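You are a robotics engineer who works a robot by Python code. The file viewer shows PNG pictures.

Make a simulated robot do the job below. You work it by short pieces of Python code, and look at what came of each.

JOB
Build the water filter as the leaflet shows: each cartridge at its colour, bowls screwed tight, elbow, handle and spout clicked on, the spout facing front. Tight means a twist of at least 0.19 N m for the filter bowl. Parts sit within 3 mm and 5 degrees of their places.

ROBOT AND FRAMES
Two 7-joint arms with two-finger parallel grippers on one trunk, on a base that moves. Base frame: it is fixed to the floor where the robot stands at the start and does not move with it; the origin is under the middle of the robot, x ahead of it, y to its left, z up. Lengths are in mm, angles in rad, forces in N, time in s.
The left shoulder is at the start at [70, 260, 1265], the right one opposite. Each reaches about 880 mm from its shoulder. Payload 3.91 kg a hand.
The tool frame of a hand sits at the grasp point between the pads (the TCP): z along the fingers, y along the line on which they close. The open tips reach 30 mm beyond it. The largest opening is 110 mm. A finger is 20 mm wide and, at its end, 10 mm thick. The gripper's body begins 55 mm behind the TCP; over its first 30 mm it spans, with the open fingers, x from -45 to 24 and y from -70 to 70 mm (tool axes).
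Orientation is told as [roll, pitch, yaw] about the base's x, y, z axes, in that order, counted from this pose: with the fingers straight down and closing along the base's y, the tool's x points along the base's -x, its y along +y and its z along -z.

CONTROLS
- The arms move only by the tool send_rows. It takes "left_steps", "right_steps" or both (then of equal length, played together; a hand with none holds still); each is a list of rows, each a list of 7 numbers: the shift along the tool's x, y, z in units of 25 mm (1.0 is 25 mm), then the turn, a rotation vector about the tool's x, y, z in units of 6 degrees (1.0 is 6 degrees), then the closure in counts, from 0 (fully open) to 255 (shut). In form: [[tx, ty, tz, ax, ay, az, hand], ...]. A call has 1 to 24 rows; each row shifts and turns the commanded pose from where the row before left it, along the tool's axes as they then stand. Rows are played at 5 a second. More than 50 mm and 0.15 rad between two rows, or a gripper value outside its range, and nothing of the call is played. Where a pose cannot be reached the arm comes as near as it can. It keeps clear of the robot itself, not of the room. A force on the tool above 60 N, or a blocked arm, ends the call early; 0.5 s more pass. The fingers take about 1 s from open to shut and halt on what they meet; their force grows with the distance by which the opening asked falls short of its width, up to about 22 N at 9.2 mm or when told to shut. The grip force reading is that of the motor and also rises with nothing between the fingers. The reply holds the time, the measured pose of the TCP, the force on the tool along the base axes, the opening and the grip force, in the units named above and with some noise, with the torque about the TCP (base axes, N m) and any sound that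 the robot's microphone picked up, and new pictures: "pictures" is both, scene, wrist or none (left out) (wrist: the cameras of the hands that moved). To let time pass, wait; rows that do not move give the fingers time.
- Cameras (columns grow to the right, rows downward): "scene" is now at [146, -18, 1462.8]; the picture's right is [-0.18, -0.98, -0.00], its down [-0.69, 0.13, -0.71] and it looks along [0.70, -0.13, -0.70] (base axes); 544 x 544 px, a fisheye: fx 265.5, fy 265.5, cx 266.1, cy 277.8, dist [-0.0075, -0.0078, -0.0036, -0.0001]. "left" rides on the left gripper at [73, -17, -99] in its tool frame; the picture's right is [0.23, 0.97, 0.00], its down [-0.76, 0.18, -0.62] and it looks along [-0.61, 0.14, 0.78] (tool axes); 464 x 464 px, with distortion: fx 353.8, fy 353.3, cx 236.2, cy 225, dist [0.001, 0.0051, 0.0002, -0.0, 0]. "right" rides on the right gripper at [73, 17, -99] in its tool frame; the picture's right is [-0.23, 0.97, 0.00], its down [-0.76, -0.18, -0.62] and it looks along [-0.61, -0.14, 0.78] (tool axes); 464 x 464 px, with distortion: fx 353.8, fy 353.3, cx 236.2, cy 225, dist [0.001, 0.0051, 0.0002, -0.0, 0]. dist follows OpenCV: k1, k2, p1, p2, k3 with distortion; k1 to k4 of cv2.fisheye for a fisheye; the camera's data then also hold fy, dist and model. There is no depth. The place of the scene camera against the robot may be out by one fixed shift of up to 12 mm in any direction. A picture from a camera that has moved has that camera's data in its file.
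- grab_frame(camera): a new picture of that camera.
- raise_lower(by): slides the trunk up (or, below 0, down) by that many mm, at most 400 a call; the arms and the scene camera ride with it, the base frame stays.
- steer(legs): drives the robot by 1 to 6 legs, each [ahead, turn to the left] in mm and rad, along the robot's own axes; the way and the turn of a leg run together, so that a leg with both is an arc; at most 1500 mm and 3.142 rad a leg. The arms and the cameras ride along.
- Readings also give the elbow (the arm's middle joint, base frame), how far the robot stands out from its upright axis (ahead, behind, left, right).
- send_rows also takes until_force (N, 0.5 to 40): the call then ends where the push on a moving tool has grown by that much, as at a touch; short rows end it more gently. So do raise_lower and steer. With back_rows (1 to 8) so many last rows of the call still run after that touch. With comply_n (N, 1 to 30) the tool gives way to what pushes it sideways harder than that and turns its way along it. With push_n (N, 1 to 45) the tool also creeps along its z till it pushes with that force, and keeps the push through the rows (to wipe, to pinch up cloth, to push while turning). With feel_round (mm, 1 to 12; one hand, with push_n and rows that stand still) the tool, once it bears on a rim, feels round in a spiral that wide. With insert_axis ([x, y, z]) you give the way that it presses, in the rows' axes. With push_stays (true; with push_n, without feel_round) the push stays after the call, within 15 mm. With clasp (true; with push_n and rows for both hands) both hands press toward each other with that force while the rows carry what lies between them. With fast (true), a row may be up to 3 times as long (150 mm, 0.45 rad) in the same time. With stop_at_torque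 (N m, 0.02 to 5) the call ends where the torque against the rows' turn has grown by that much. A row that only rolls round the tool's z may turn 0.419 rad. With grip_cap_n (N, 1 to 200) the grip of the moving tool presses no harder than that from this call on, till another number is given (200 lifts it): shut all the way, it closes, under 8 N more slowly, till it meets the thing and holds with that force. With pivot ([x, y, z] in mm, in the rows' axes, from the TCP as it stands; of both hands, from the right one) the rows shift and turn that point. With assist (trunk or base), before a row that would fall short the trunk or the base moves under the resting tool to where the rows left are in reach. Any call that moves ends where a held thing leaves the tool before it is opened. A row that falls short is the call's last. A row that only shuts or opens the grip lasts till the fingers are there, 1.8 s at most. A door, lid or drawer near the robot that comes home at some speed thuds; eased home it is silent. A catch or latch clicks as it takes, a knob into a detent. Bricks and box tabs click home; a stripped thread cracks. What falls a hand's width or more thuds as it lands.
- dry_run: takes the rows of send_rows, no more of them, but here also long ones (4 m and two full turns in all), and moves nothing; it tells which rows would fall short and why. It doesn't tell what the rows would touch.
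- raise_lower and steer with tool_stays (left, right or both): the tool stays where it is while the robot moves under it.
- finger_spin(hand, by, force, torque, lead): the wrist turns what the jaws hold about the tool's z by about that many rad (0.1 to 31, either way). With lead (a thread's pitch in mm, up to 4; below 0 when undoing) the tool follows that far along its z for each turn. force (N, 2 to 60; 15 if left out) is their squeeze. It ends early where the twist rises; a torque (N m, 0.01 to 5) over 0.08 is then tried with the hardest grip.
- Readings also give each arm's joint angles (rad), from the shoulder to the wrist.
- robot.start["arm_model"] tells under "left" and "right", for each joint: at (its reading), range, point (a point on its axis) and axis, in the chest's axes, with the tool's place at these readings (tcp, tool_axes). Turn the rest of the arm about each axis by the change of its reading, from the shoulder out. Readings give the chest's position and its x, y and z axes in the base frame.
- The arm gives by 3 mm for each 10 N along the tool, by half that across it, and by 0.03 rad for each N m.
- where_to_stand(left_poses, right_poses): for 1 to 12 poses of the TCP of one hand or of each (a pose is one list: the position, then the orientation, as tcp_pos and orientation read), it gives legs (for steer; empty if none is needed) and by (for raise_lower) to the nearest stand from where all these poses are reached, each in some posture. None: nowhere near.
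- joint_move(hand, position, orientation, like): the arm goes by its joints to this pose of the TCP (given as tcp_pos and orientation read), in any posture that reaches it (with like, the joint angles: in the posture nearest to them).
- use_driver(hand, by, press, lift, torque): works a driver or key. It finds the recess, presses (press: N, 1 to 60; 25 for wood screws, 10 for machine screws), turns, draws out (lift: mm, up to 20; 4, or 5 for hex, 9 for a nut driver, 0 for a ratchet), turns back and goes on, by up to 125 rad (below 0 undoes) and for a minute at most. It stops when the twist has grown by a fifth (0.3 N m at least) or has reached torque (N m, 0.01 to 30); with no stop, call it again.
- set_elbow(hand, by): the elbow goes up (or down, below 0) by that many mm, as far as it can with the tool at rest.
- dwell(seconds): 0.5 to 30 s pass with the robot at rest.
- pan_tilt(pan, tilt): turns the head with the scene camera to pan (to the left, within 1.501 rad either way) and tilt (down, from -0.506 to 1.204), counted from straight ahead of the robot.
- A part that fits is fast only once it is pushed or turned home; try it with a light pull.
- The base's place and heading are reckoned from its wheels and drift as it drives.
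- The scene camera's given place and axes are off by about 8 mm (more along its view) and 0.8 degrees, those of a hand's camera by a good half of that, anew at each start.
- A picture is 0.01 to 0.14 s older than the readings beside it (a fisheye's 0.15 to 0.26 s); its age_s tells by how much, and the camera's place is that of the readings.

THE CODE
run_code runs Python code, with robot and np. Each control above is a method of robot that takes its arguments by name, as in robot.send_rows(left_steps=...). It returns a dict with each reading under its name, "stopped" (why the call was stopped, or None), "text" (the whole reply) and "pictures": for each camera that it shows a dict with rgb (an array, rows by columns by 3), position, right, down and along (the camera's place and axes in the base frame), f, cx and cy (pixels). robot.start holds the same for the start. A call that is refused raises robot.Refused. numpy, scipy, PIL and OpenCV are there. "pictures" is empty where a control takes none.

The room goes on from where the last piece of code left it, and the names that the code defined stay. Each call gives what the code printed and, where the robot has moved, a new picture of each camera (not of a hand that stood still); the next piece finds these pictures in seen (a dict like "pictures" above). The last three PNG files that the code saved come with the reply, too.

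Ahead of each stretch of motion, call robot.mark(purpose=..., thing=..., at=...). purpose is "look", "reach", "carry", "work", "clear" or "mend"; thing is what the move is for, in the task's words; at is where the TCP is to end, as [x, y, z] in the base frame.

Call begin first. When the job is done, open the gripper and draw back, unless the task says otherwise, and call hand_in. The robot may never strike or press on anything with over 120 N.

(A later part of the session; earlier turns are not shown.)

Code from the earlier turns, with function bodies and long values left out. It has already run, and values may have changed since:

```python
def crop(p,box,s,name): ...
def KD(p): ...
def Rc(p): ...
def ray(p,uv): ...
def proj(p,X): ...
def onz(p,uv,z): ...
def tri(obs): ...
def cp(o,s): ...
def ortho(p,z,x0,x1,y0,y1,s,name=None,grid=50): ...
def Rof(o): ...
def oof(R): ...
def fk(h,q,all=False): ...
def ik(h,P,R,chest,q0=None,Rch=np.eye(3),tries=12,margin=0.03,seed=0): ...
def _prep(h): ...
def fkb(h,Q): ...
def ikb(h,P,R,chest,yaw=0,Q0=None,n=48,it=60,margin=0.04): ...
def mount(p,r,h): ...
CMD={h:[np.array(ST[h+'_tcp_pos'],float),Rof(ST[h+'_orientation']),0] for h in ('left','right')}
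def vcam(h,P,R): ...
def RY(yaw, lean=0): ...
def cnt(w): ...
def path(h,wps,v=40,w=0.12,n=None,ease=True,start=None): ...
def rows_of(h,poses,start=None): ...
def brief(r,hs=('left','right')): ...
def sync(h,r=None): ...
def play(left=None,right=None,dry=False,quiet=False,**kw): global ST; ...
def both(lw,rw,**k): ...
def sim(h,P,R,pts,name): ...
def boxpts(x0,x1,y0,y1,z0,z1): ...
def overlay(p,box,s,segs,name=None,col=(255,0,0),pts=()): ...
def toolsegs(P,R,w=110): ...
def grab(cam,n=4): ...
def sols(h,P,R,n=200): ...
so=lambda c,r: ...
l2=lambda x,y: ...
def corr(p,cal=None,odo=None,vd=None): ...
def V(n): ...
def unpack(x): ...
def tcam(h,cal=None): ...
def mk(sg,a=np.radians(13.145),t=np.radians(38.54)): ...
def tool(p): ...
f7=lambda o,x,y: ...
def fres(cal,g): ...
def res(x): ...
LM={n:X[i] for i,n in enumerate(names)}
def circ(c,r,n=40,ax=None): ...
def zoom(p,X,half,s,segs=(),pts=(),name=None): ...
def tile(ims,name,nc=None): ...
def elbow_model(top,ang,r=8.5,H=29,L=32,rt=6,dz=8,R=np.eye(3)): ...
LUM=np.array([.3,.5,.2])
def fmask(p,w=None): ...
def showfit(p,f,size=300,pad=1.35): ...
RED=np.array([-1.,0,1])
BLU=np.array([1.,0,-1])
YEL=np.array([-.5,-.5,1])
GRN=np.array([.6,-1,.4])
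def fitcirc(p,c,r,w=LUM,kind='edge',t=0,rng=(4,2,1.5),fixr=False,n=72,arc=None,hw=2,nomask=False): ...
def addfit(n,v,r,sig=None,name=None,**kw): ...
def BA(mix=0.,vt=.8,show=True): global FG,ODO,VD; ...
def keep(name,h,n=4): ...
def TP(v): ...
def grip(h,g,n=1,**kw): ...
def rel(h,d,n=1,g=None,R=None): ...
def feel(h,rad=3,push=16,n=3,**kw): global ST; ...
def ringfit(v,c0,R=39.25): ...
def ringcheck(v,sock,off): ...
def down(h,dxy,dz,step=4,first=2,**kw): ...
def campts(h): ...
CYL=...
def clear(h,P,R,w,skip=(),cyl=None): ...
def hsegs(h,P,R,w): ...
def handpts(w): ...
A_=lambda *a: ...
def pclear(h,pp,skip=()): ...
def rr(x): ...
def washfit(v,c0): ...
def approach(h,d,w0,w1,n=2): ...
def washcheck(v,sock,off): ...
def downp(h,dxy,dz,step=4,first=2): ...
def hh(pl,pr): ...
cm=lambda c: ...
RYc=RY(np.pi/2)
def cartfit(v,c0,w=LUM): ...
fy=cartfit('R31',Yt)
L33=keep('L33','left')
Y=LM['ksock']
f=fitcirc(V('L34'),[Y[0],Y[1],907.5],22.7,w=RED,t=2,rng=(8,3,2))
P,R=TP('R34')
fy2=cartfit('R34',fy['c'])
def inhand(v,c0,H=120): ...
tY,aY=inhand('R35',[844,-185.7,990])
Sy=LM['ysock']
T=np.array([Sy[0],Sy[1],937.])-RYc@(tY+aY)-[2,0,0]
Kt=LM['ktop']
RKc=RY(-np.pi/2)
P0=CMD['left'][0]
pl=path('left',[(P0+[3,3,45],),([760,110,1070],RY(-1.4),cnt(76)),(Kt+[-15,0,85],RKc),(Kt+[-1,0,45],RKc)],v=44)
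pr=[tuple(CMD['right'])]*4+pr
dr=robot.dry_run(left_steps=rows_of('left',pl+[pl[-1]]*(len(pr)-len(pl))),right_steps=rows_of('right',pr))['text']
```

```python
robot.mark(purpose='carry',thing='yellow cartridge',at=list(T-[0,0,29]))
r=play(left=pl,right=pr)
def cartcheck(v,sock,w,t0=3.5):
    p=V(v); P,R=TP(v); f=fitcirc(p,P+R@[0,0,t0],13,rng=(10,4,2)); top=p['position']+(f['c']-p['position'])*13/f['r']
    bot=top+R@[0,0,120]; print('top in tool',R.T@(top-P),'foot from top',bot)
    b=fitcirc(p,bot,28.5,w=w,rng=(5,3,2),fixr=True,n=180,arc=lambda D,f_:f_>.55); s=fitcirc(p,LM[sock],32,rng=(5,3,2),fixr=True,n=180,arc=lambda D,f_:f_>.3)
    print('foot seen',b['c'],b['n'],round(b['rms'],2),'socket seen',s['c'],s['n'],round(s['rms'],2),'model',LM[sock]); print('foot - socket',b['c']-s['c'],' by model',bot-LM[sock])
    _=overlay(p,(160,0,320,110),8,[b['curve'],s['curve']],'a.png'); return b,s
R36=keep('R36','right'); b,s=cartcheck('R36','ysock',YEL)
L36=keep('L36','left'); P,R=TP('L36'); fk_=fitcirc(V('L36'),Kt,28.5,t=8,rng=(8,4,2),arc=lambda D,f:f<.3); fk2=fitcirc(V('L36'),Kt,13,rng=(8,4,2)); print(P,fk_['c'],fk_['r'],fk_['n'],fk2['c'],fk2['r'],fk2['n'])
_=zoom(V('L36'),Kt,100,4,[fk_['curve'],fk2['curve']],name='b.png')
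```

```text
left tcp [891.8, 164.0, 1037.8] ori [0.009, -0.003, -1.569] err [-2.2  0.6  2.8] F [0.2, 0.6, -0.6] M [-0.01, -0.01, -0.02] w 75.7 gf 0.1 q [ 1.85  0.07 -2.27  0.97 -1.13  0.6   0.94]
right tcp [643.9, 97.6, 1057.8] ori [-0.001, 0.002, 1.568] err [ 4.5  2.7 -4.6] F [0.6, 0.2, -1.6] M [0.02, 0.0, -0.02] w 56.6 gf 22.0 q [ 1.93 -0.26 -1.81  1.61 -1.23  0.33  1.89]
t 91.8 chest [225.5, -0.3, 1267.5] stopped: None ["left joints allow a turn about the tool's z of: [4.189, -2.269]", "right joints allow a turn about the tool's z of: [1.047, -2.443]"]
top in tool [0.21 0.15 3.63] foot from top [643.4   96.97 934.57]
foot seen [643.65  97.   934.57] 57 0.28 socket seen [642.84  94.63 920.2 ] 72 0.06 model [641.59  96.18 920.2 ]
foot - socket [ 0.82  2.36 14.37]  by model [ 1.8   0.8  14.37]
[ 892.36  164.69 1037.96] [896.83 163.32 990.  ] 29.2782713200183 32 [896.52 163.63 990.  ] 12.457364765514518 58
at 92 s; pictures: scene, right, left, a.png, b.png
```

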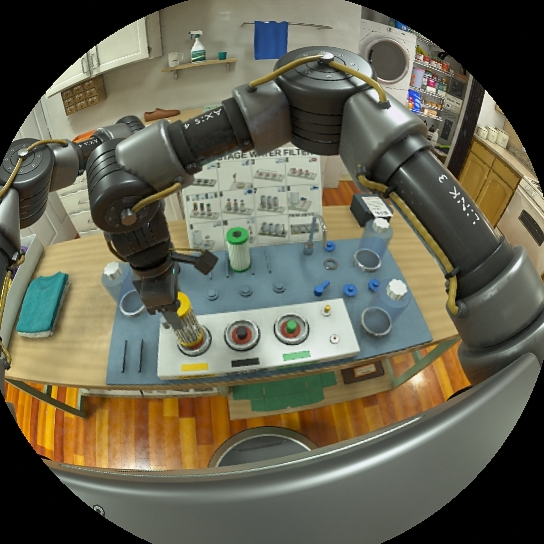

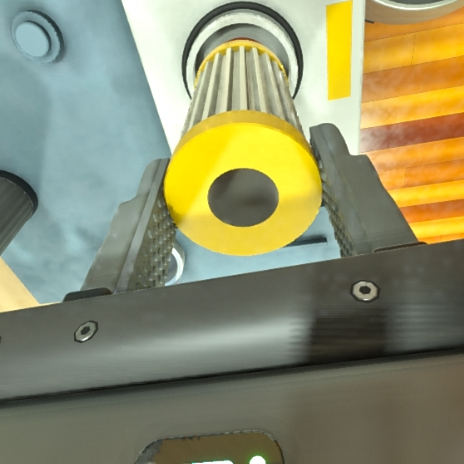

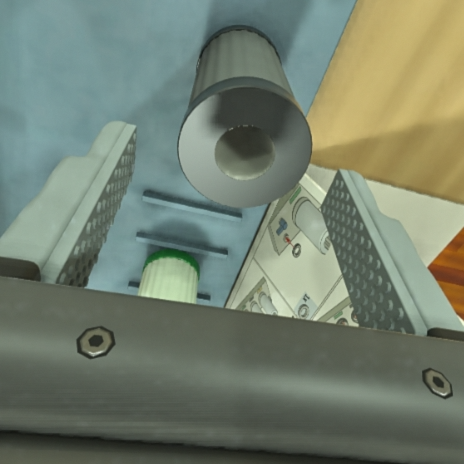

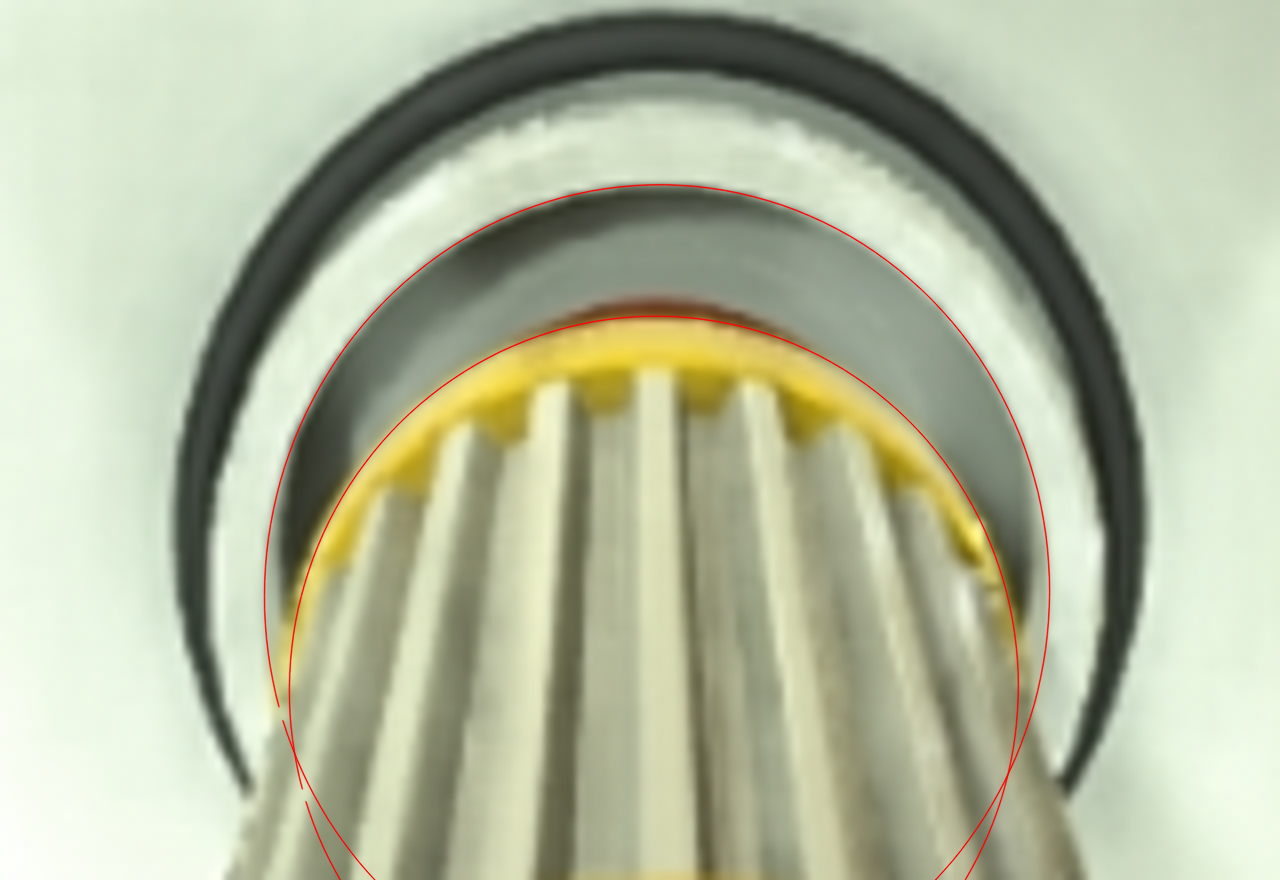

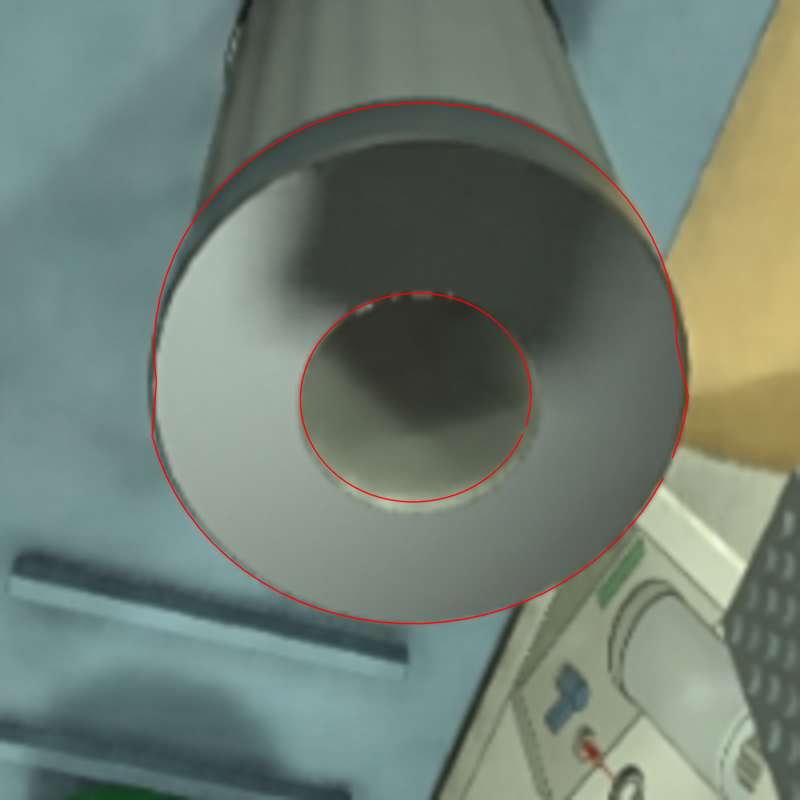

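```python
r=down('right',[-.7,-1.4],31,step=4,first=1,until_force=6)
R37=keep('R37','right'); P,R=TP('R37'); print(P,P+R@[0,0,123.6]); b,s=cartcheck('R37','ysock',YEL)
```

```text
right tcp [642.4, 94.2, 1033.0] ori [-0.001, 0.002, 1.568] err [3.7 0.7 1.6] F [0.1, -0.3, -0.5] M [-0.03, 0.05, -0.03] w 56.6 gf 22.1 q [ 1.89 -0.26 -1.86  1.62 -1.19  0.29  1.9 ]
t 94.4 chest [225.6, -0.6, 1267.4] stopped: stopped in row 9 (right hand): the force on the tool changed by as much as was asked; the commanded pose now lies on the row's line, as far along as the tool got ["right joints allow a turn about the tool's z of: [1.047, -2.443]", "stopped in row 9 (right hand): the force on the tool changed by as much as was asked; the commanded pose now lies on the row's line, as far along as the tool got"]
[ 641.62   95.19 1032.93] [641.58  94.95 909.33]
top in tool [0.19 0.15 3.65] foot from top [641.42  94.76 909.27]
foot seen [642.17  96.6  909.27] 57 0.45 socket seen [640.98  94.25 920.2 ] 73 0.08 model [641.59  96.18 920.2 ]
foot - socket [  1.19   2.35 -10.93]  by model [ -0.17  -1.41 -10.93]
at 94 s; pictures: scene, right, a.png
```

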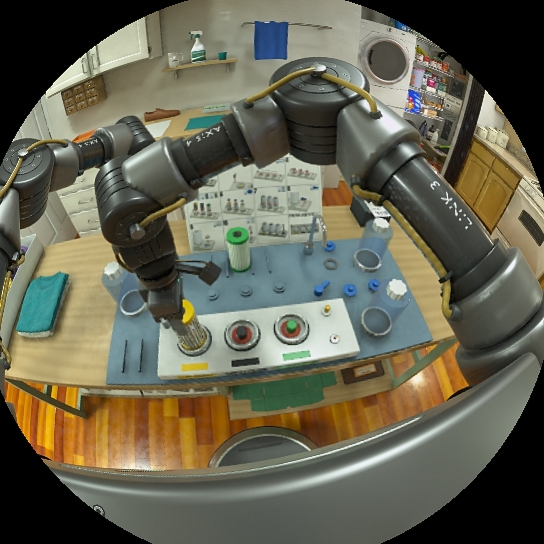

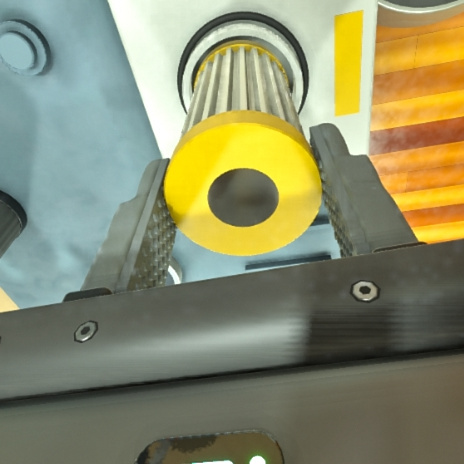

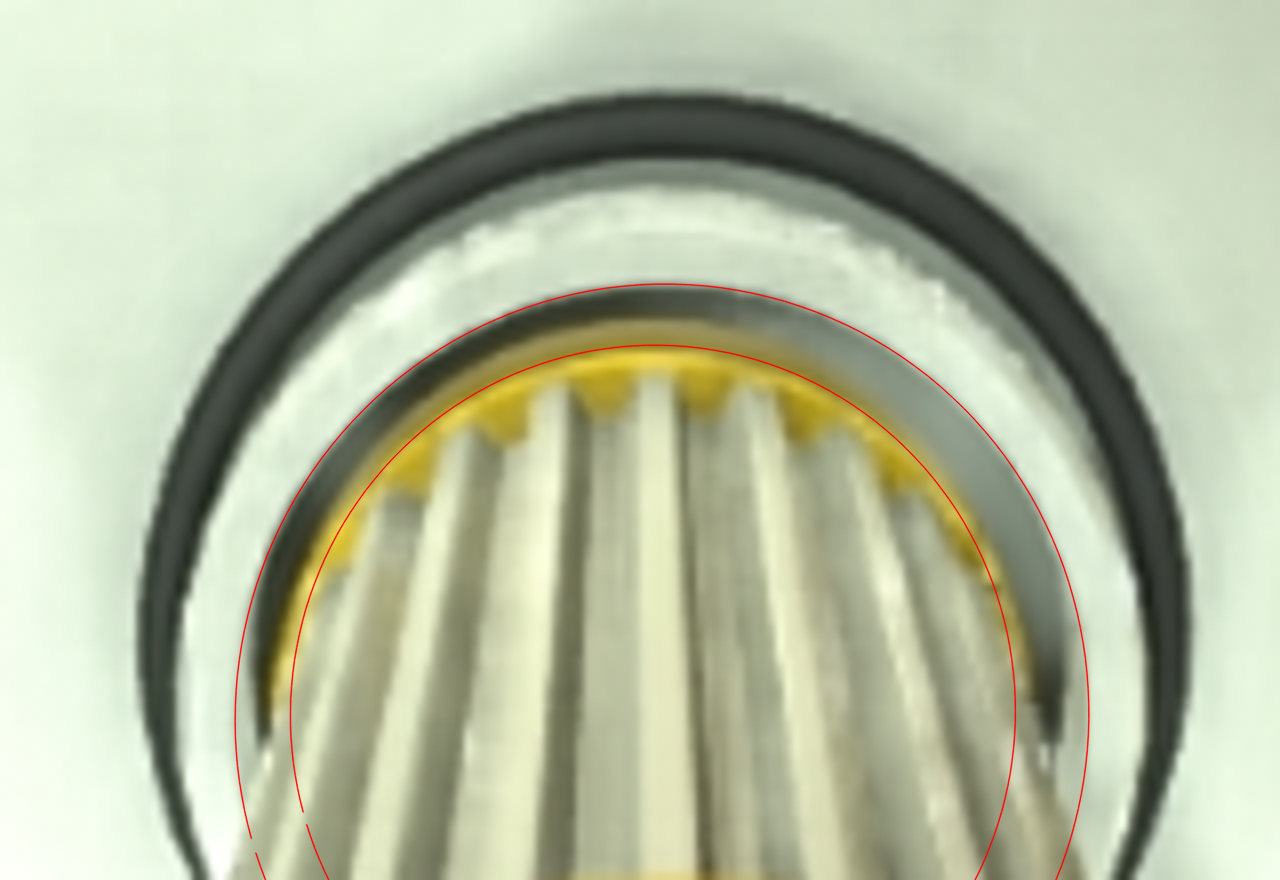

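```python
CYL['yellow']=(641.6,96.2,29,1029)
robot.mark(purpose='clear',thing='yellow cartridge',at=[645,93,1085])
r=grip('right',cnt(72),quiet=True)
Gt=LM['gtop']; P0=CMD['right'][0]
pr=path('right',[(P0+[1,-1,42],),([750,30,1090],),(Gt+[-15,3,62],),(Gt+[-2,0,42],)],v=42)
pl=path('left',[(CMD['left'][0]+[3.2,-1,-18],),(CMD['left'][0]+[3.6,-1,-44],None,cnt(68))],v=14)
print(pclear('right',pr,skip=('yellow',)),hh(pl,pr))
robot.mark(purpose='reach',thing='green cartridge',at=list(Gt+[0,0,3]))
r=play(left=pl,right=pr)
R38=keep('R38','right'); P,R=TP('R38'); fg=fitcirc(V('R38'),Gt,13,w=-GRN,rng=(10,4,2)); print(P,fg['c'],fg['r'],fg['n'])
L38=keep('L38','left'); P,R=TP('L38'); fk_=fitcirc(V('L38'),[896.7,163.4,990],29,t=8,rng=(8,4,2),arc=lambda D,f:f<.3); print(P,fk_['c'],fk_['r'],fk_['n'])
_=zoom(V('L38'),Kt,120,4,[fk_['curve'],circ(fk_['c'],13)],name='b.png')
```

```text
(12, 'green', [873.0, -43.0, 1032.0]) 83
left tcp [897.2, 162.2, 994.4] ori [0.007, -0.003, -1.57] err [-0.4 -0.2  3.4] F [-1.8, 0.9, 0.0] M [-0.01, 0.0, 0.01] w 67.7 gf 0.1 q [ 1.77  0.05 -2.28  0.92 -1.09  0.56  0.94]
right tcp [873.6, -41.6, 1030.8] ori [-0.003, 0.002, 1.568] err [ 0.6  1.7 -1.2] F [-0.4, -1.1, 0.8] M [-0.02, 0.04, 0.01] w 71.8 gf 0.0 q [ 1.82 -0.18 -2.27  0.85 -1.13  0.67  1.1 ]
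t 97.4 chest [225.7, -0.6, 1267.5] stopped: None ["left joints allow a turn about the tool's z of: [4.189, -2.269]", "right joints allow a turn about the tool's z of: [2.094, -4.363]"]
[ 872.62  -42.32 1031.69] [875.35 -43.49 990.  ] 13.094736455181872 72
[897.07 162.5  994.01] [897.57 163.19 990.  ] 29.074310588803307 19
at 97 s; pictures: scene, right, left, b.png
```

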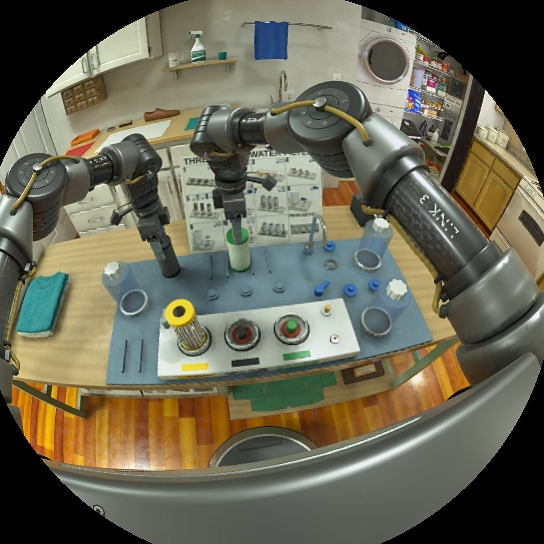

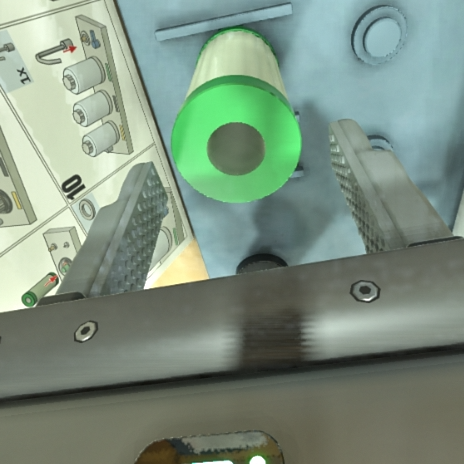

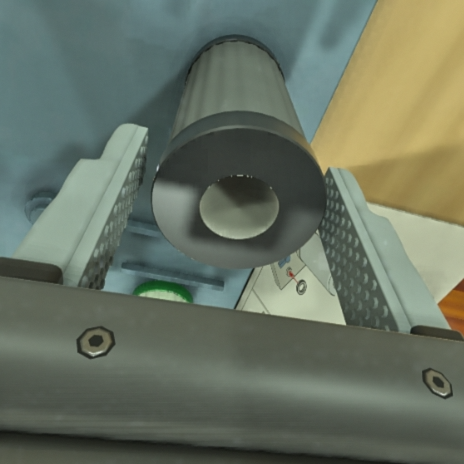

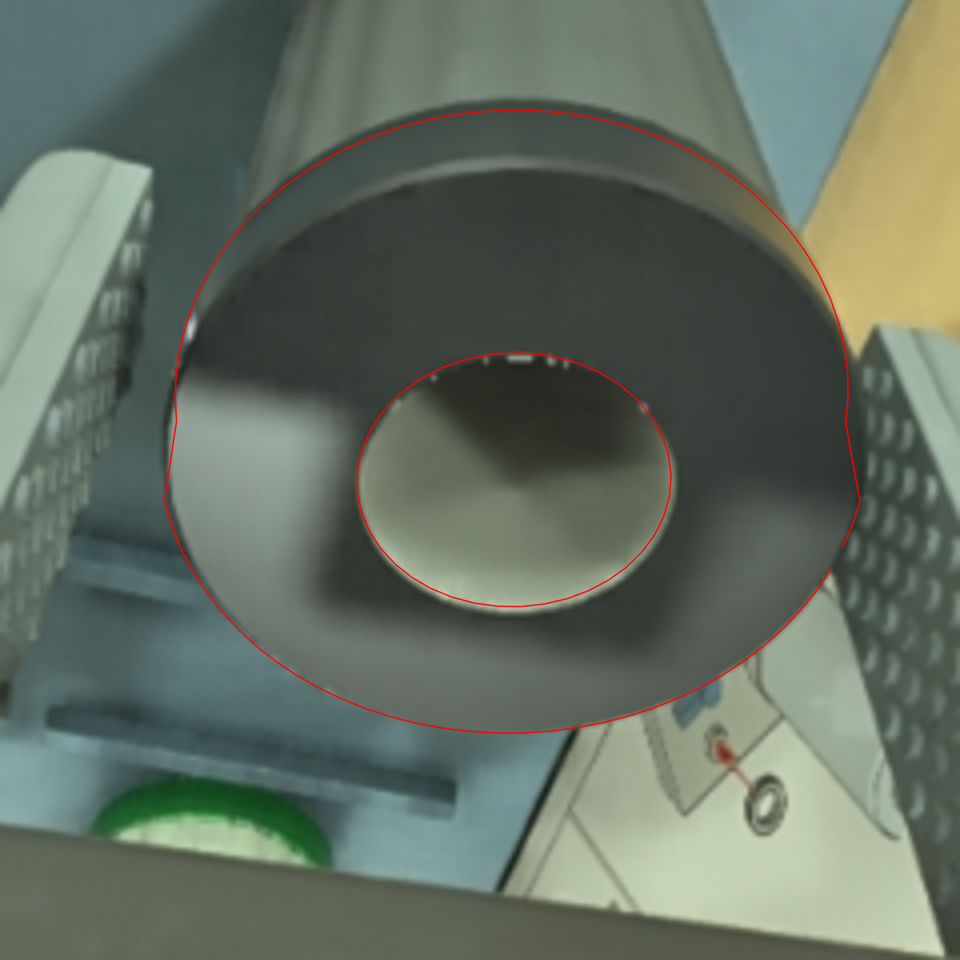

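```python
pr=path('right',[(CMD['right'][0]+[2.2,-.6,-16],),(CMD['right'][0]+[2.4,-.6,-38],None,cnt(68))],v=14)
r=play(right=pr,quiet=True)
r=play(left=rel('left',[0,0,0],1,g=cnt(44)),right=rel('right',[0,0,0],1,g=cnt(44)))
R39=keep('R39','right'); L39=keep('L39','left')
def intool(v,w=LUM):
    p=V(v); P,R=TP(v); f=fitcirc(p,P+R@[0,0,3.5],13,w=w,rng=(10,4,2)); top=p['position']+(f['c']-p['position'])*13/f['r']; return R.T@(top-P),R.T@[0,0,-120.],f
tG,aG,f=intool('R39',-GRN); print(tG,aG,f['n'],f['rms'])
if 54<r['right_width']<60:
    Sg=LM['gsock']; T=np.array([Sg[0],Sg[1],937.])-RYc@(tG+aG)-[1,0,0]; P0=CMD['right'][0]
    robot.mark(purpose='carry',thing='green cartridge',at=list(T-[0,0,29]))
    r=play(right=path('right',[(P0+[-2,0,55],),([760,-85,1092],),(T+[8,2,16],),(T,)],v=36))
    def cartcheck(v,sock,w,wh=LUM,ax=np.array([0,0,120.]),t=None):
        p=V(v); P,R=TP(v); t=intool(v,wh)[0] if t is None else t; bot=P+R@(t+ax); print('top in tool',t,'foot from top',bot)
        b=fitcirc(p,bot,29,w=w,rng=(4,2.5,2),fixr=True,n=180,arc=lambda D,f_:f_>.55); s=fitcirc(p,LM[sock],32,rng=(5,3,2),fixr=True,n=180,arc=lambda D,f_:f_>.3)
        print('foot seen',b['c'],b['n'],round(b['rms'],2),'socket seen',s['c'],s['n'],round(s['rms'],2),'model',LM[sock]); print('foot - socket',b['c']-s['c'],' by model',bot-LM[sock],'mixed',bot-s['c'])
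        _=overlay(p,(160,0,320,110),8,[b['curve'],s['curve']],'a.png'); return b,s
    R40=keep('R40','right'); b,s=cartcheck('R40','gsock',GRN,-GRN,aG)
```

```text
left tcp [897.5, 162.3, 994.2] ori [0.007, -0.003, -1.57] err [-0.1 -0.1  3.2] F [0.3, 0.1, -0.1] M [0.01, -0.01, -0.02] w 58.0 gf 21.6 q [ 1.77  0.05 -2.28  0.91 -1.09  0.57  0.94]
right tcp [875.6, -43.3, 994.5] ori [-0.001, 0.002, 1.568] err [0.2 0.6 0.5] F [-0.7, 0.0, 0.8] M [-0.03, 0.01, -0.03] w 57.5 gf 21.9 q [ 1.75 -0.2  -2.3   0.8  -1.1   0.64  1.09]
t 99.1 chest [225.6, -0.6, 1267.5] stopped: None ["left joints allow a turn about the tool's z of: [4.189, -2.269]", "right joints allow a turn about the tool's z of: [2.443, -4.363]"]
[1.47 0.15 4.13] [ -0.22   0.13 120.  ] 72 0.04306275495231176
right tcp [627.3, -126.8, 1062.8] ori [-0.001, 0.002, 1.568] err [-0.5 -0.6  1.7] F [0.0, -0.6, -1.6] M [-0.01, 0.02, -0.02] w 57.5 gf 22.4 q [ 1.97  0.32 -1.87  2.24 -1.21  0.2   1.9 ]
t 101.7 chest [225.9, -1.0, 1267.2] stopped: None ["right joints allow a turn about the tool's z of: [1.047, -4.887]"]
top in tool [1.53 0.16 4.05] foot from top [ 627.34 -127.84  938.37]
foot seen [ 627.36 -127.42  938.37] 51 0.27 socket seen [ 628.94 -129.03  920.2 ] 72 0.07 model [ 628.48 -127.44  920.2 ]
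foot - socket [-1.58  1.61 18.17]  by model [-1.14 -0.41 18.17] mixed [-1.6   1.18 18.17]
at 102 s; pictures: scene, right, left, a.png
```

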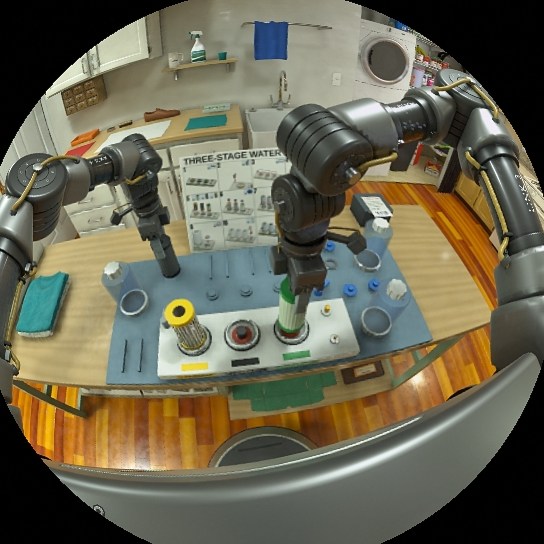

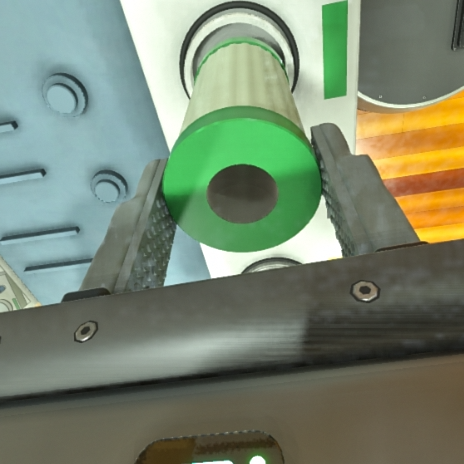

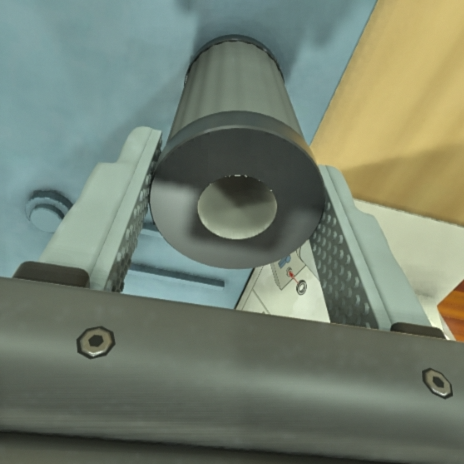

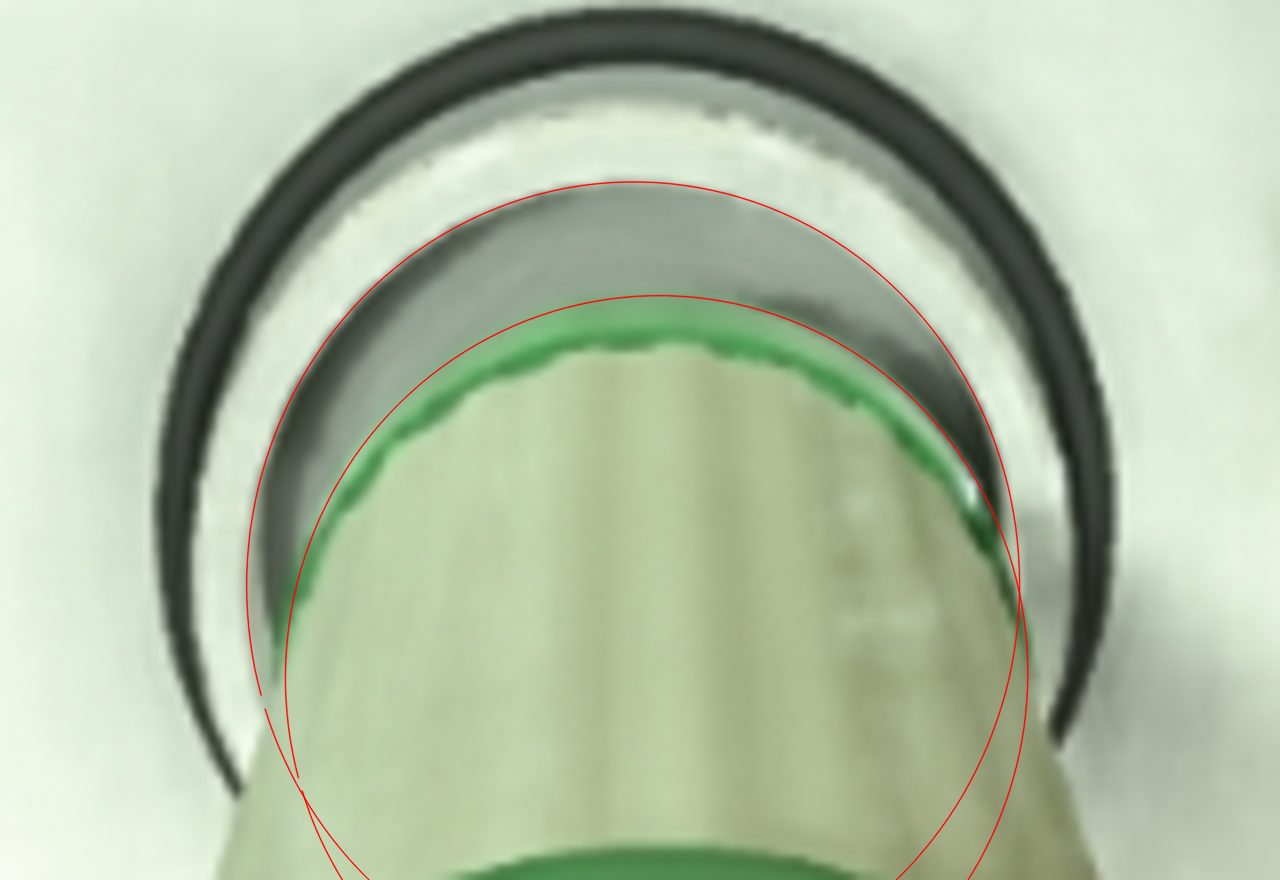

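```python
r=down('right',[.8,-1.0],35,step=4,first=1,until_force=6)
R41=keep('R41','right'); b,s=cartcheck('R41','gsock',GRN,-GRN,aG)
# cap geometry from earlier views
C=LM['capB']; cm=lambda c:[circ([c[0],c[1],889.5],7.5),circ([c[0],c[1],882.8],20),circ([c[0],c[1],879.5],20),circ([c[0],c[1],870],12)]
tile([zoom(V('R3'),C-[0,0,8],34,11,cm(LM['flB'])),zoom(V('R4'),C-[0,0,8],42,9,cm(LM['flB'])),zoom(V('R3'),LM['capA']-[0,0,8],27,14,cm(LM['flA']))],'b.png')
```

```text
right tcp [628.8, -126.8, 1034.8] ori [-0.002, 0.002, 1.567] err [0.2 0.4 8.7] F [1.5, -0.2, -2.4] M [-0.03, -0.12, 0.02] w 57.5 gf 22.1 q [ 1.91  0.31 -1.9   2.24 -1.2   0.12  1.9 ]
t 104.2 chest [225.6, -1.0, 1267.0] stopped: stopped in row 10 (right hand): the force on the tool changed by as much as was asked; the commanded pose now lies on the row's line, as far along as the tool got ["right joints allow a turn about the tool's z of: [1.047, -4.887]", "stopped in row 10 (right hand): the force on the tool changed by as much as was asked; the commanded pose now lies on the row's line, as far along as the tool got"]
top in tool [1.55 0.16 4.01] foot from top [ 628.24 -128.47  910.62]
foot seen [ 628.98 -126.61  910.62] 56 0.3 socket seen [ 629.4  -129.02  920.2 ] 72 0.09 model [ 628.48 -127.44  920.2 ]
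foot - socket [-0.42  2.41 -9.58]  by model [-0.24 -1.04 -9.58] mixed [-1.16  0.55 -9.58]
at 104 s; pictures: scene, right, a.png
```

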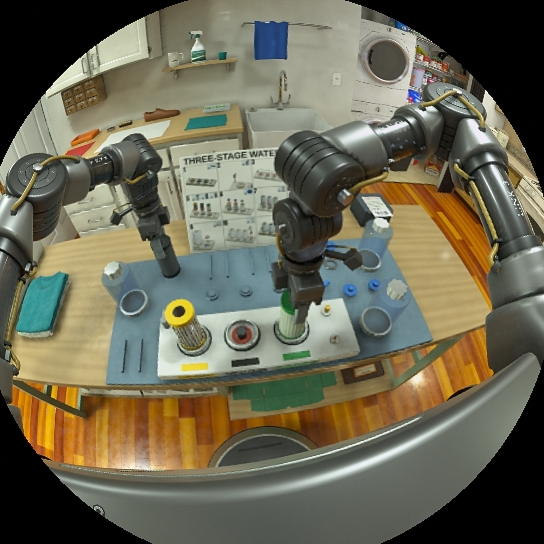

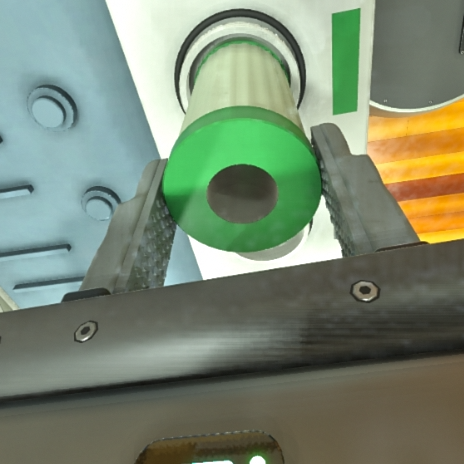

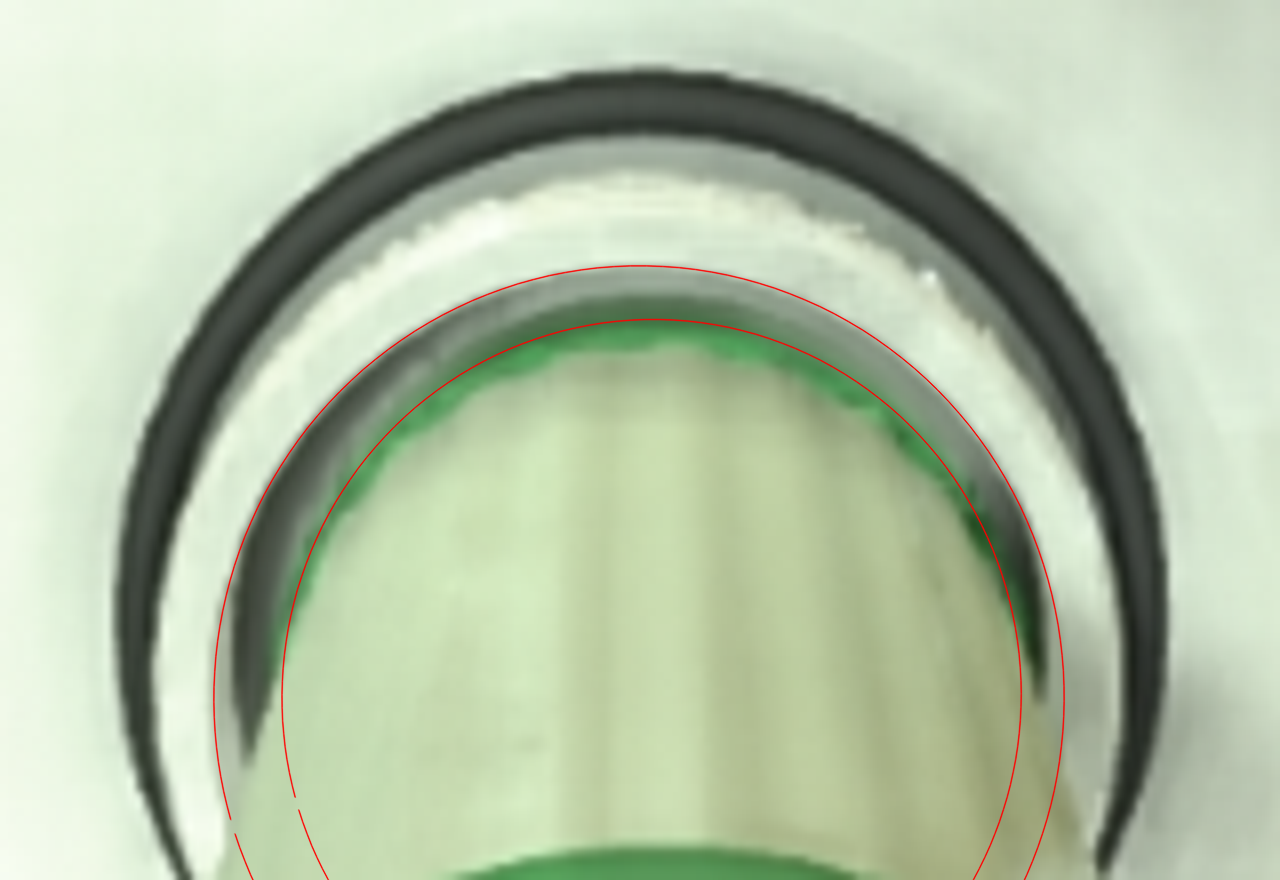

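```python
tile([zoom(V('R3'),C-[0,0,8],34,8,cm(LM['flB'])),zoom(V('R4'),C-[0,0,8],42,6.5,cm(LM['flB'])),zoom(V('R3'),LM['capA']-[0,0,8],27,10,cm(LM['flA']))],'caps.png')
CYL['green']=(628.5,-127.4,29,1029); CYL['handle']=(736,-234,12,889); CYL['lever']=(755,-258,10,889)
for n in ('capA','capB','capC'):
    print(n,LM[n],[(y,clear('right',np.r_[LM[n][:2],913],RY(np.radians(y)),26)[0]) for y in range(0,300,20)])
```

```text
capA [ 719.92 -320.38  889.49] [(0, (1, 'bowlN')), (20, (-12, 'bowlN')), (40, (-12, 'bowlN')), (60, (-2, 'bowlN')), (80, (10, 'bowlN')), (100, (14, 'bowlN')), (120, (10, 'bowlF')), (140, (2, 'knobF')), (160, (3, 'knobF')), (180, (21, 'bowlF')), (200, (27, 'bowlN')), (220, (3, 'spout3')), (240, (-3, 'spout4')), (260, (10, 'bowlN')), (280, (14, 'bowlN'))]
capB [ 720.22 -401.3   889.57] [(0, (-12, 'bowlN')), (20, (2, 'bowlN')), (40, (-2, 'bowlF')), (60, (-6, 'bowlF')), (80, (-2, 'bowlF')), (100, (-7, 'bowlF')), (120, (1, 'bowlF')), (140, (5, 'bowlF')), (160, (-12, 'bowlF')), (180, (-17, 'knobF')), (200, (-12, 'bowlF')), (220, (-2, 'bowlF')), (240, (-6, 'bowlF')), (260, (-2, 'bowlF')), (280, (-7, 'bowlF'))]
capC [ 891.39 -319.36  889.45] [(0, (3, 'spout0')), (20, (3, 'spout0')), (40, (3, 'spout0')), (60, (-2, 'bowlF')), (80, (-3, 'bowlF')), (100, (13, 'bowlF')), (120, (12, 'spout0')), (140, (14, 'spout1')), (160, (2, 'spout0')), (180, (3, 'spout0')), (200, (3, 'spout0')), (220, (3, 'spout0')), (240, (14, 'spout1')), (260, (13, 'spout0')), (280, (-1, 'spout1'))]
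at 104 s; pictures: caps.png
```

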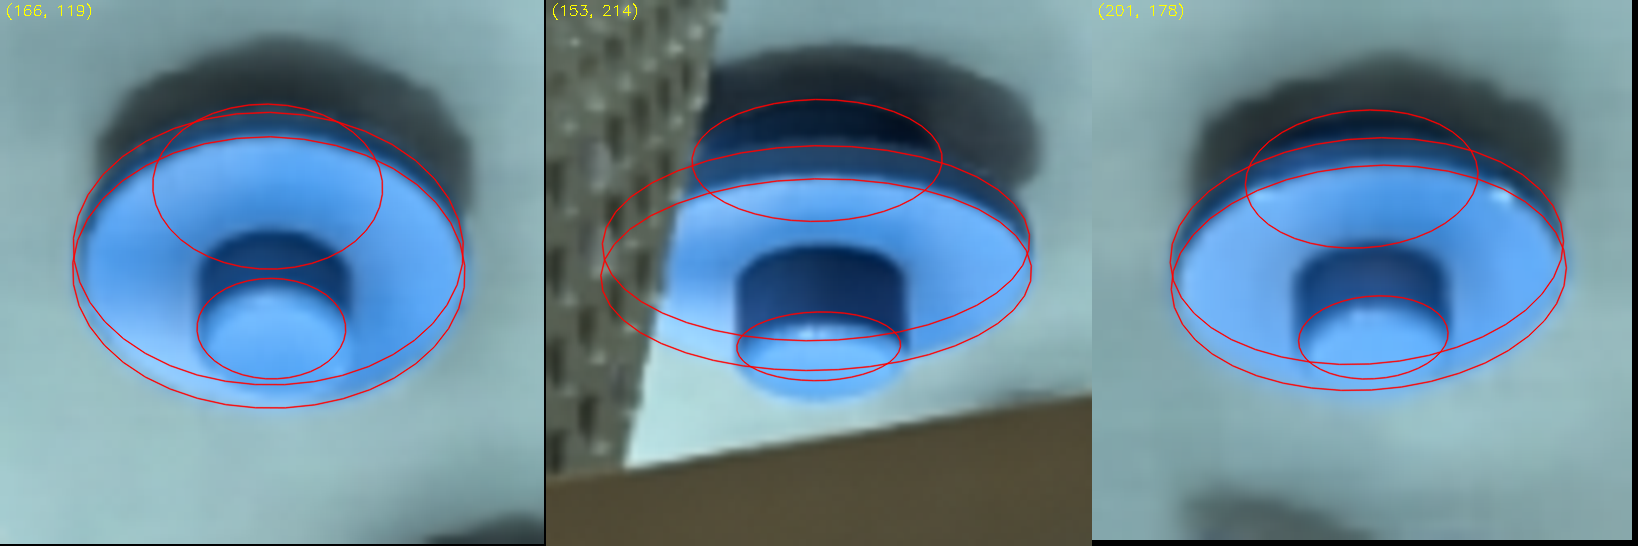

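```python
HP={w:np.vstack([handpts(w),campts('right')]) for w in (26,50)}
def clr(X,keys):
    o=1e9;nm=None
    for n in keys:
        c=CYL[n]
        if len(c)==4:
            dr=np.hypot(X[:,0]-c[0],X[:,1]-c[1])-c[2]; dz=X[:,2]-c[3]; d=np.where((dr>0)&(dz>0),np.hypot(dr,dz),np.maximum(dr,dz)).min()
        else:
            a,b,rr=c; t=np.clip((X-a)@(b-a)/((b-a)@(b-a)),0,1); d=np.linalg.norm(X-a-np.outer(t,b-a),axis=1).min()-rr
        if d<o: o,nm=d,n
    return o,nm
keys=['bowlF','knobF','bowlN','knobN','hub']+['spout%d'%i for i in range(5)]
def capTCP(c,R,lean,xo=0):
    # low corner of the tips on the flange (883); knob axis xo from the pad's middle
    tip=np.array([c[0],c[1],883+10*abs(np.sin(lean))]); h=R[:,0].copy(); h[2]=0; h/=np.linalg.norm(h)
    return tip+xo*h-30*R[:,2]
for n in ('capA','capB','capC'):
    out=[]
    for y in range(0,330,10):
        for le in (-.3,-.15,0,.15,.3):
            R=RY(np.radians(y),le); P=capTCP(LM[n],R,le); X=HP[26]@R.T+P
            d,nm=clr(X,keys); out.append((round(d),y,le,nm))
    print(n,sorted(out,reverse=True)[:14]); print('   level',sorted([o for o in out if o[2]==0],reverse=True)[:6]); print('   small',sorted([o for o in out if abs(o[2])==.15],reverse=True)[:6])
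```

```text
capA [(27, 200, 0, 'bowlN'), (26, 190, 0, 'bowlN'), (25, 200, 0.15, 'spout3'), (25, 190, 0.15, 'bowlF'), (22, 180, 0.15, 'bowlF'), (21, 180, 0, 'bowlF'), (20, 320, -0.15, 'bowlN'), (20, 210, 0, 'spout2'), (18, 80, -0.15, 'bowlN'), (15, 310, -0.15, 'bowlN'), (15, 290, 0.3, 'bowlN'), (15, 290, 0.15, 'bowlN'), (15, 290, 0, 'bowlN'), (15, 290, -0.15, 'bowlN')]
   level [(27, 200, 0, 'bowlN'), (26, 190, 0, 'bowlN'), (21, 180, 0, 'bowlF'), (20, 210, 0, 'spout2'), (15, 290, 0, 'bowlN'), (15, 110, 0, 'bowlN')]
   small [(25, 200, 0.15, 'spout3'), (25, 190, 0.15, 'bowlF'), (22, 180, 0.15, 'bowlF'), (20, 320, -0.15, 'bowlN'), (18, 80, -0.15, 'bowlN'), (15, 310, -0.15, 'bowlN')]
capB [(13, 310, 0.15, 'bowlN'), (13, 50, 0.3, 'bowlF'), (12, 230, -0.3, 'bowlF'), (10, 130, 0, 'bowlF'), (9, 300, 0.15, 'bowlN'), (9, 130, -0.15, 'bowlN'), (9, 120, -0.15, 'bowlN'), (7, 140, -0.15, 'bowlN'), (7, 40, 0.15, 'bowlN'), (6, 310, 0, 'bowlF'), (6, 220, -0.3, 'bowlN'), (6, 40, 0.3, 'bowlN'), (6, 30, 0, 'bowlF'), (5, 240, -0.3, 'bowlF')]
   level [(10, 130, 0, 'bowlF'), (6, 310, 0, 'bowlF'), (6, 30, 0, 'bowlF'), (5, 140, 0, 'bowlF'), (3, 320, 0, 'bowlN'), (2, 20, 0, 'bowlN')]
   small [(13, 310, 0.15, 'bowlN'), (9, 300, 0.15, 'bowlN'), (9, 130, -0.15, 'bowlN'), (9, 120, -0.15, 'bowlN'), (7, 140, -0.15, 'bowlN'), (7, 40, 0.15, 'bowlN')]
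capC [(30, 150, 0.3, 'bowlF'), (29, 140, 0.3, 'bowlF'), (28, 160, 0.3, 'spout0'), (25, 150, 0.15, 'spout0'), (25, 130, 0.3, 'bowlF'), (23, 140, 0.15, 'spout0'), (23, 130, 0.15, 'spout0'), (21, 230, -0.15, 'bowlF'), (20, 240, -0.15, 'bowlF'), (19, 120, 0.15, 'bowlF'), (18, 260, -0.15, 'spout0'), (18, 170, 0.3, 'spout0'), (18, 120, 0.3, 'bowlF'), (17, 250, -0.15, 'bowlF')]
   level [(14, 250, 0, 'spout1'), (14, 240, 0, 'spout1'), (14, 140, 0, 'spout1'), (14, 110, 0, 'spout1'), (13, 260, 0, 'spout0'), (13, 100, 0, 'bowlF')]
   small [(25, 150, 0.15, 'spout0'), (23, 140, 0.15, 'spout0'), (23, 130, 0.15, 'spout0'), (21, 230, -0.15, 'bowlF'), (20, 240, -0.15, 'bowlF'), (19, 120, 0.15, 'bowlF')]
at 104 s; pictures: none, as the robot has not moved
```

```python
for n,ys in(('capA',range(95,121,5)),('capB',range(122,142,3)),('capC',range(105,150,5))):
    print(n,[(y,round(min(clr(HP[26]@RY(np.radians(y)).T+[LM[n][0],LM[n][1],z],keys)[0] for z in(913,940,970)))) for y in ys])
robot.mark(purpose='clear',thing='green cartridge',at=[630,-130,1080])
r=grip('right',cnt(72),quiet=True)
CA=np.r_[LM['flA'][:2],913]; RA=RY(np.radians(106)); P0=CMD['right'][0]
pr=path('right',[(P0+[1,-2,42],None,cnt(72)),([690,-265,1085],RA,cnt(45)),(CA+[-1,3,115],RA,cnt(28)),(CA+[0,0,18],RA,cnt(28))],v=40)
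P,R=TP('L39'); tK=R.T@(fitcirc(V('L39'),P+R@[0,0,4],29,t=8,rng=(6,3,2),arc=lambda D,f:f<-.3,fixr=True)['c']-P); aK=R.T@[0,0,-120.]; print(tK,aK)
tK=np.array([tK[0],0,4.])
Sk=LM['ksock']; T=np.array([Sk[0],Sk[1],937.])-RKc@(tK+aK); P0=CMD['left'][0]
pl=[tuple(CMD['left'])]*3+path('left',[(P0+[-2,-1,55],),([800,50,1090],),([700,-10,1088],),(T+[6,0,14],),(T,)],v=36)
print(pclear('right',pr,skip=('green',)),hh(pl,pr),len(pl),len(pr))
robot.mark(purpose='carry',thing='black cartridge',at=list(T-[0,0,29]))
r=play(left=pl,right=pr)
L42=keep('L42','left'); b,s=cartcheck('L42','ksock',LUM,ax=aK,t=tK)
R42=keep('R42','right'); P,R=TP('R42'); fa=fitcirc(V('R42'),LM['flA'],20,w=BLU,t=3,rng=(8,3,2)); print(P,fa['c'],fa['r'],fa['n'],fa['rms'])
_=zoom(V('R42'),LM['flA'],80,5,[fa['curve'],circ(fa['c']+[0,0,8],8)],name='b.png')
```

```text
capA [(95, 12), (100, 14), (105, 15), (110, 15), (115, 14), (120, 10)]
capB [(122, 2), (125, 5), (128, 8), (131, 11), (134, 12), (137, 8), (140, 5)]
capC [(105, 15), (110, 14), (115, 14), (120, 12), (125, 11), (130, 11), (135, 13), (140, 14), (145, 15)]
[ 0.38 -0.21  4.  ] [  0.45  -0.98 120.  ]
(15, 'bowlN', [720.0, -321.0, 931.0]) 205 16 11
left tcp [633.4, -16.1, 1062.2] ori [0.007, -0.005, -1.57] err [-2.6  0.1  1.2] F [-0.1, -0.6, -1.4] M [0.01, -0.02, 0.0] w 58.0 gf 21.7 q [ 1.94 -0.05 -1.8   1.91 -1.21  0.26  1.96]
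right tcp [720.4, -322.3, 932.3] ori [-0.003, 0.002, 1.853] err [ 0.4 -1.6  1.3] F [0.1, 0.2, 0.3] M [-0.01, 0.02, -0.01] w 27.4 gf 0.1 q [ 1.77  0.71 -2.19  1.86 -1.06  0.01  0.82]
t 108.8 chest [225.6, -1.0, 1267.7] stopped: None ["left joints allow a turn about the tool's z of: [5.061, -1.047]", "right joints allow a turn about the tool's z of: [2.269, -3.84]"]
top in tool [0.38 0.   4.  ] foot from top [634.07 -15.96 937.68]
foot seen [634.71 -17.63 937.68] 57 0.37 socket seen [635.45 -15.53 920.19] 72 0.09 model [635.01 -15.42 920.19]
foot - socket [-0.74 -2.1  17.49]  by model [-0.95 -0.54 17.49] mixed [-1.38 -0.43 17.49]
[ 719.06 -321.77  931.68] [ 719.49 -320.93  882.93] 19.850266009409935 47 0.25755678528957665
at 109 s; pictures: scene, right, left, a.png, b.png
```

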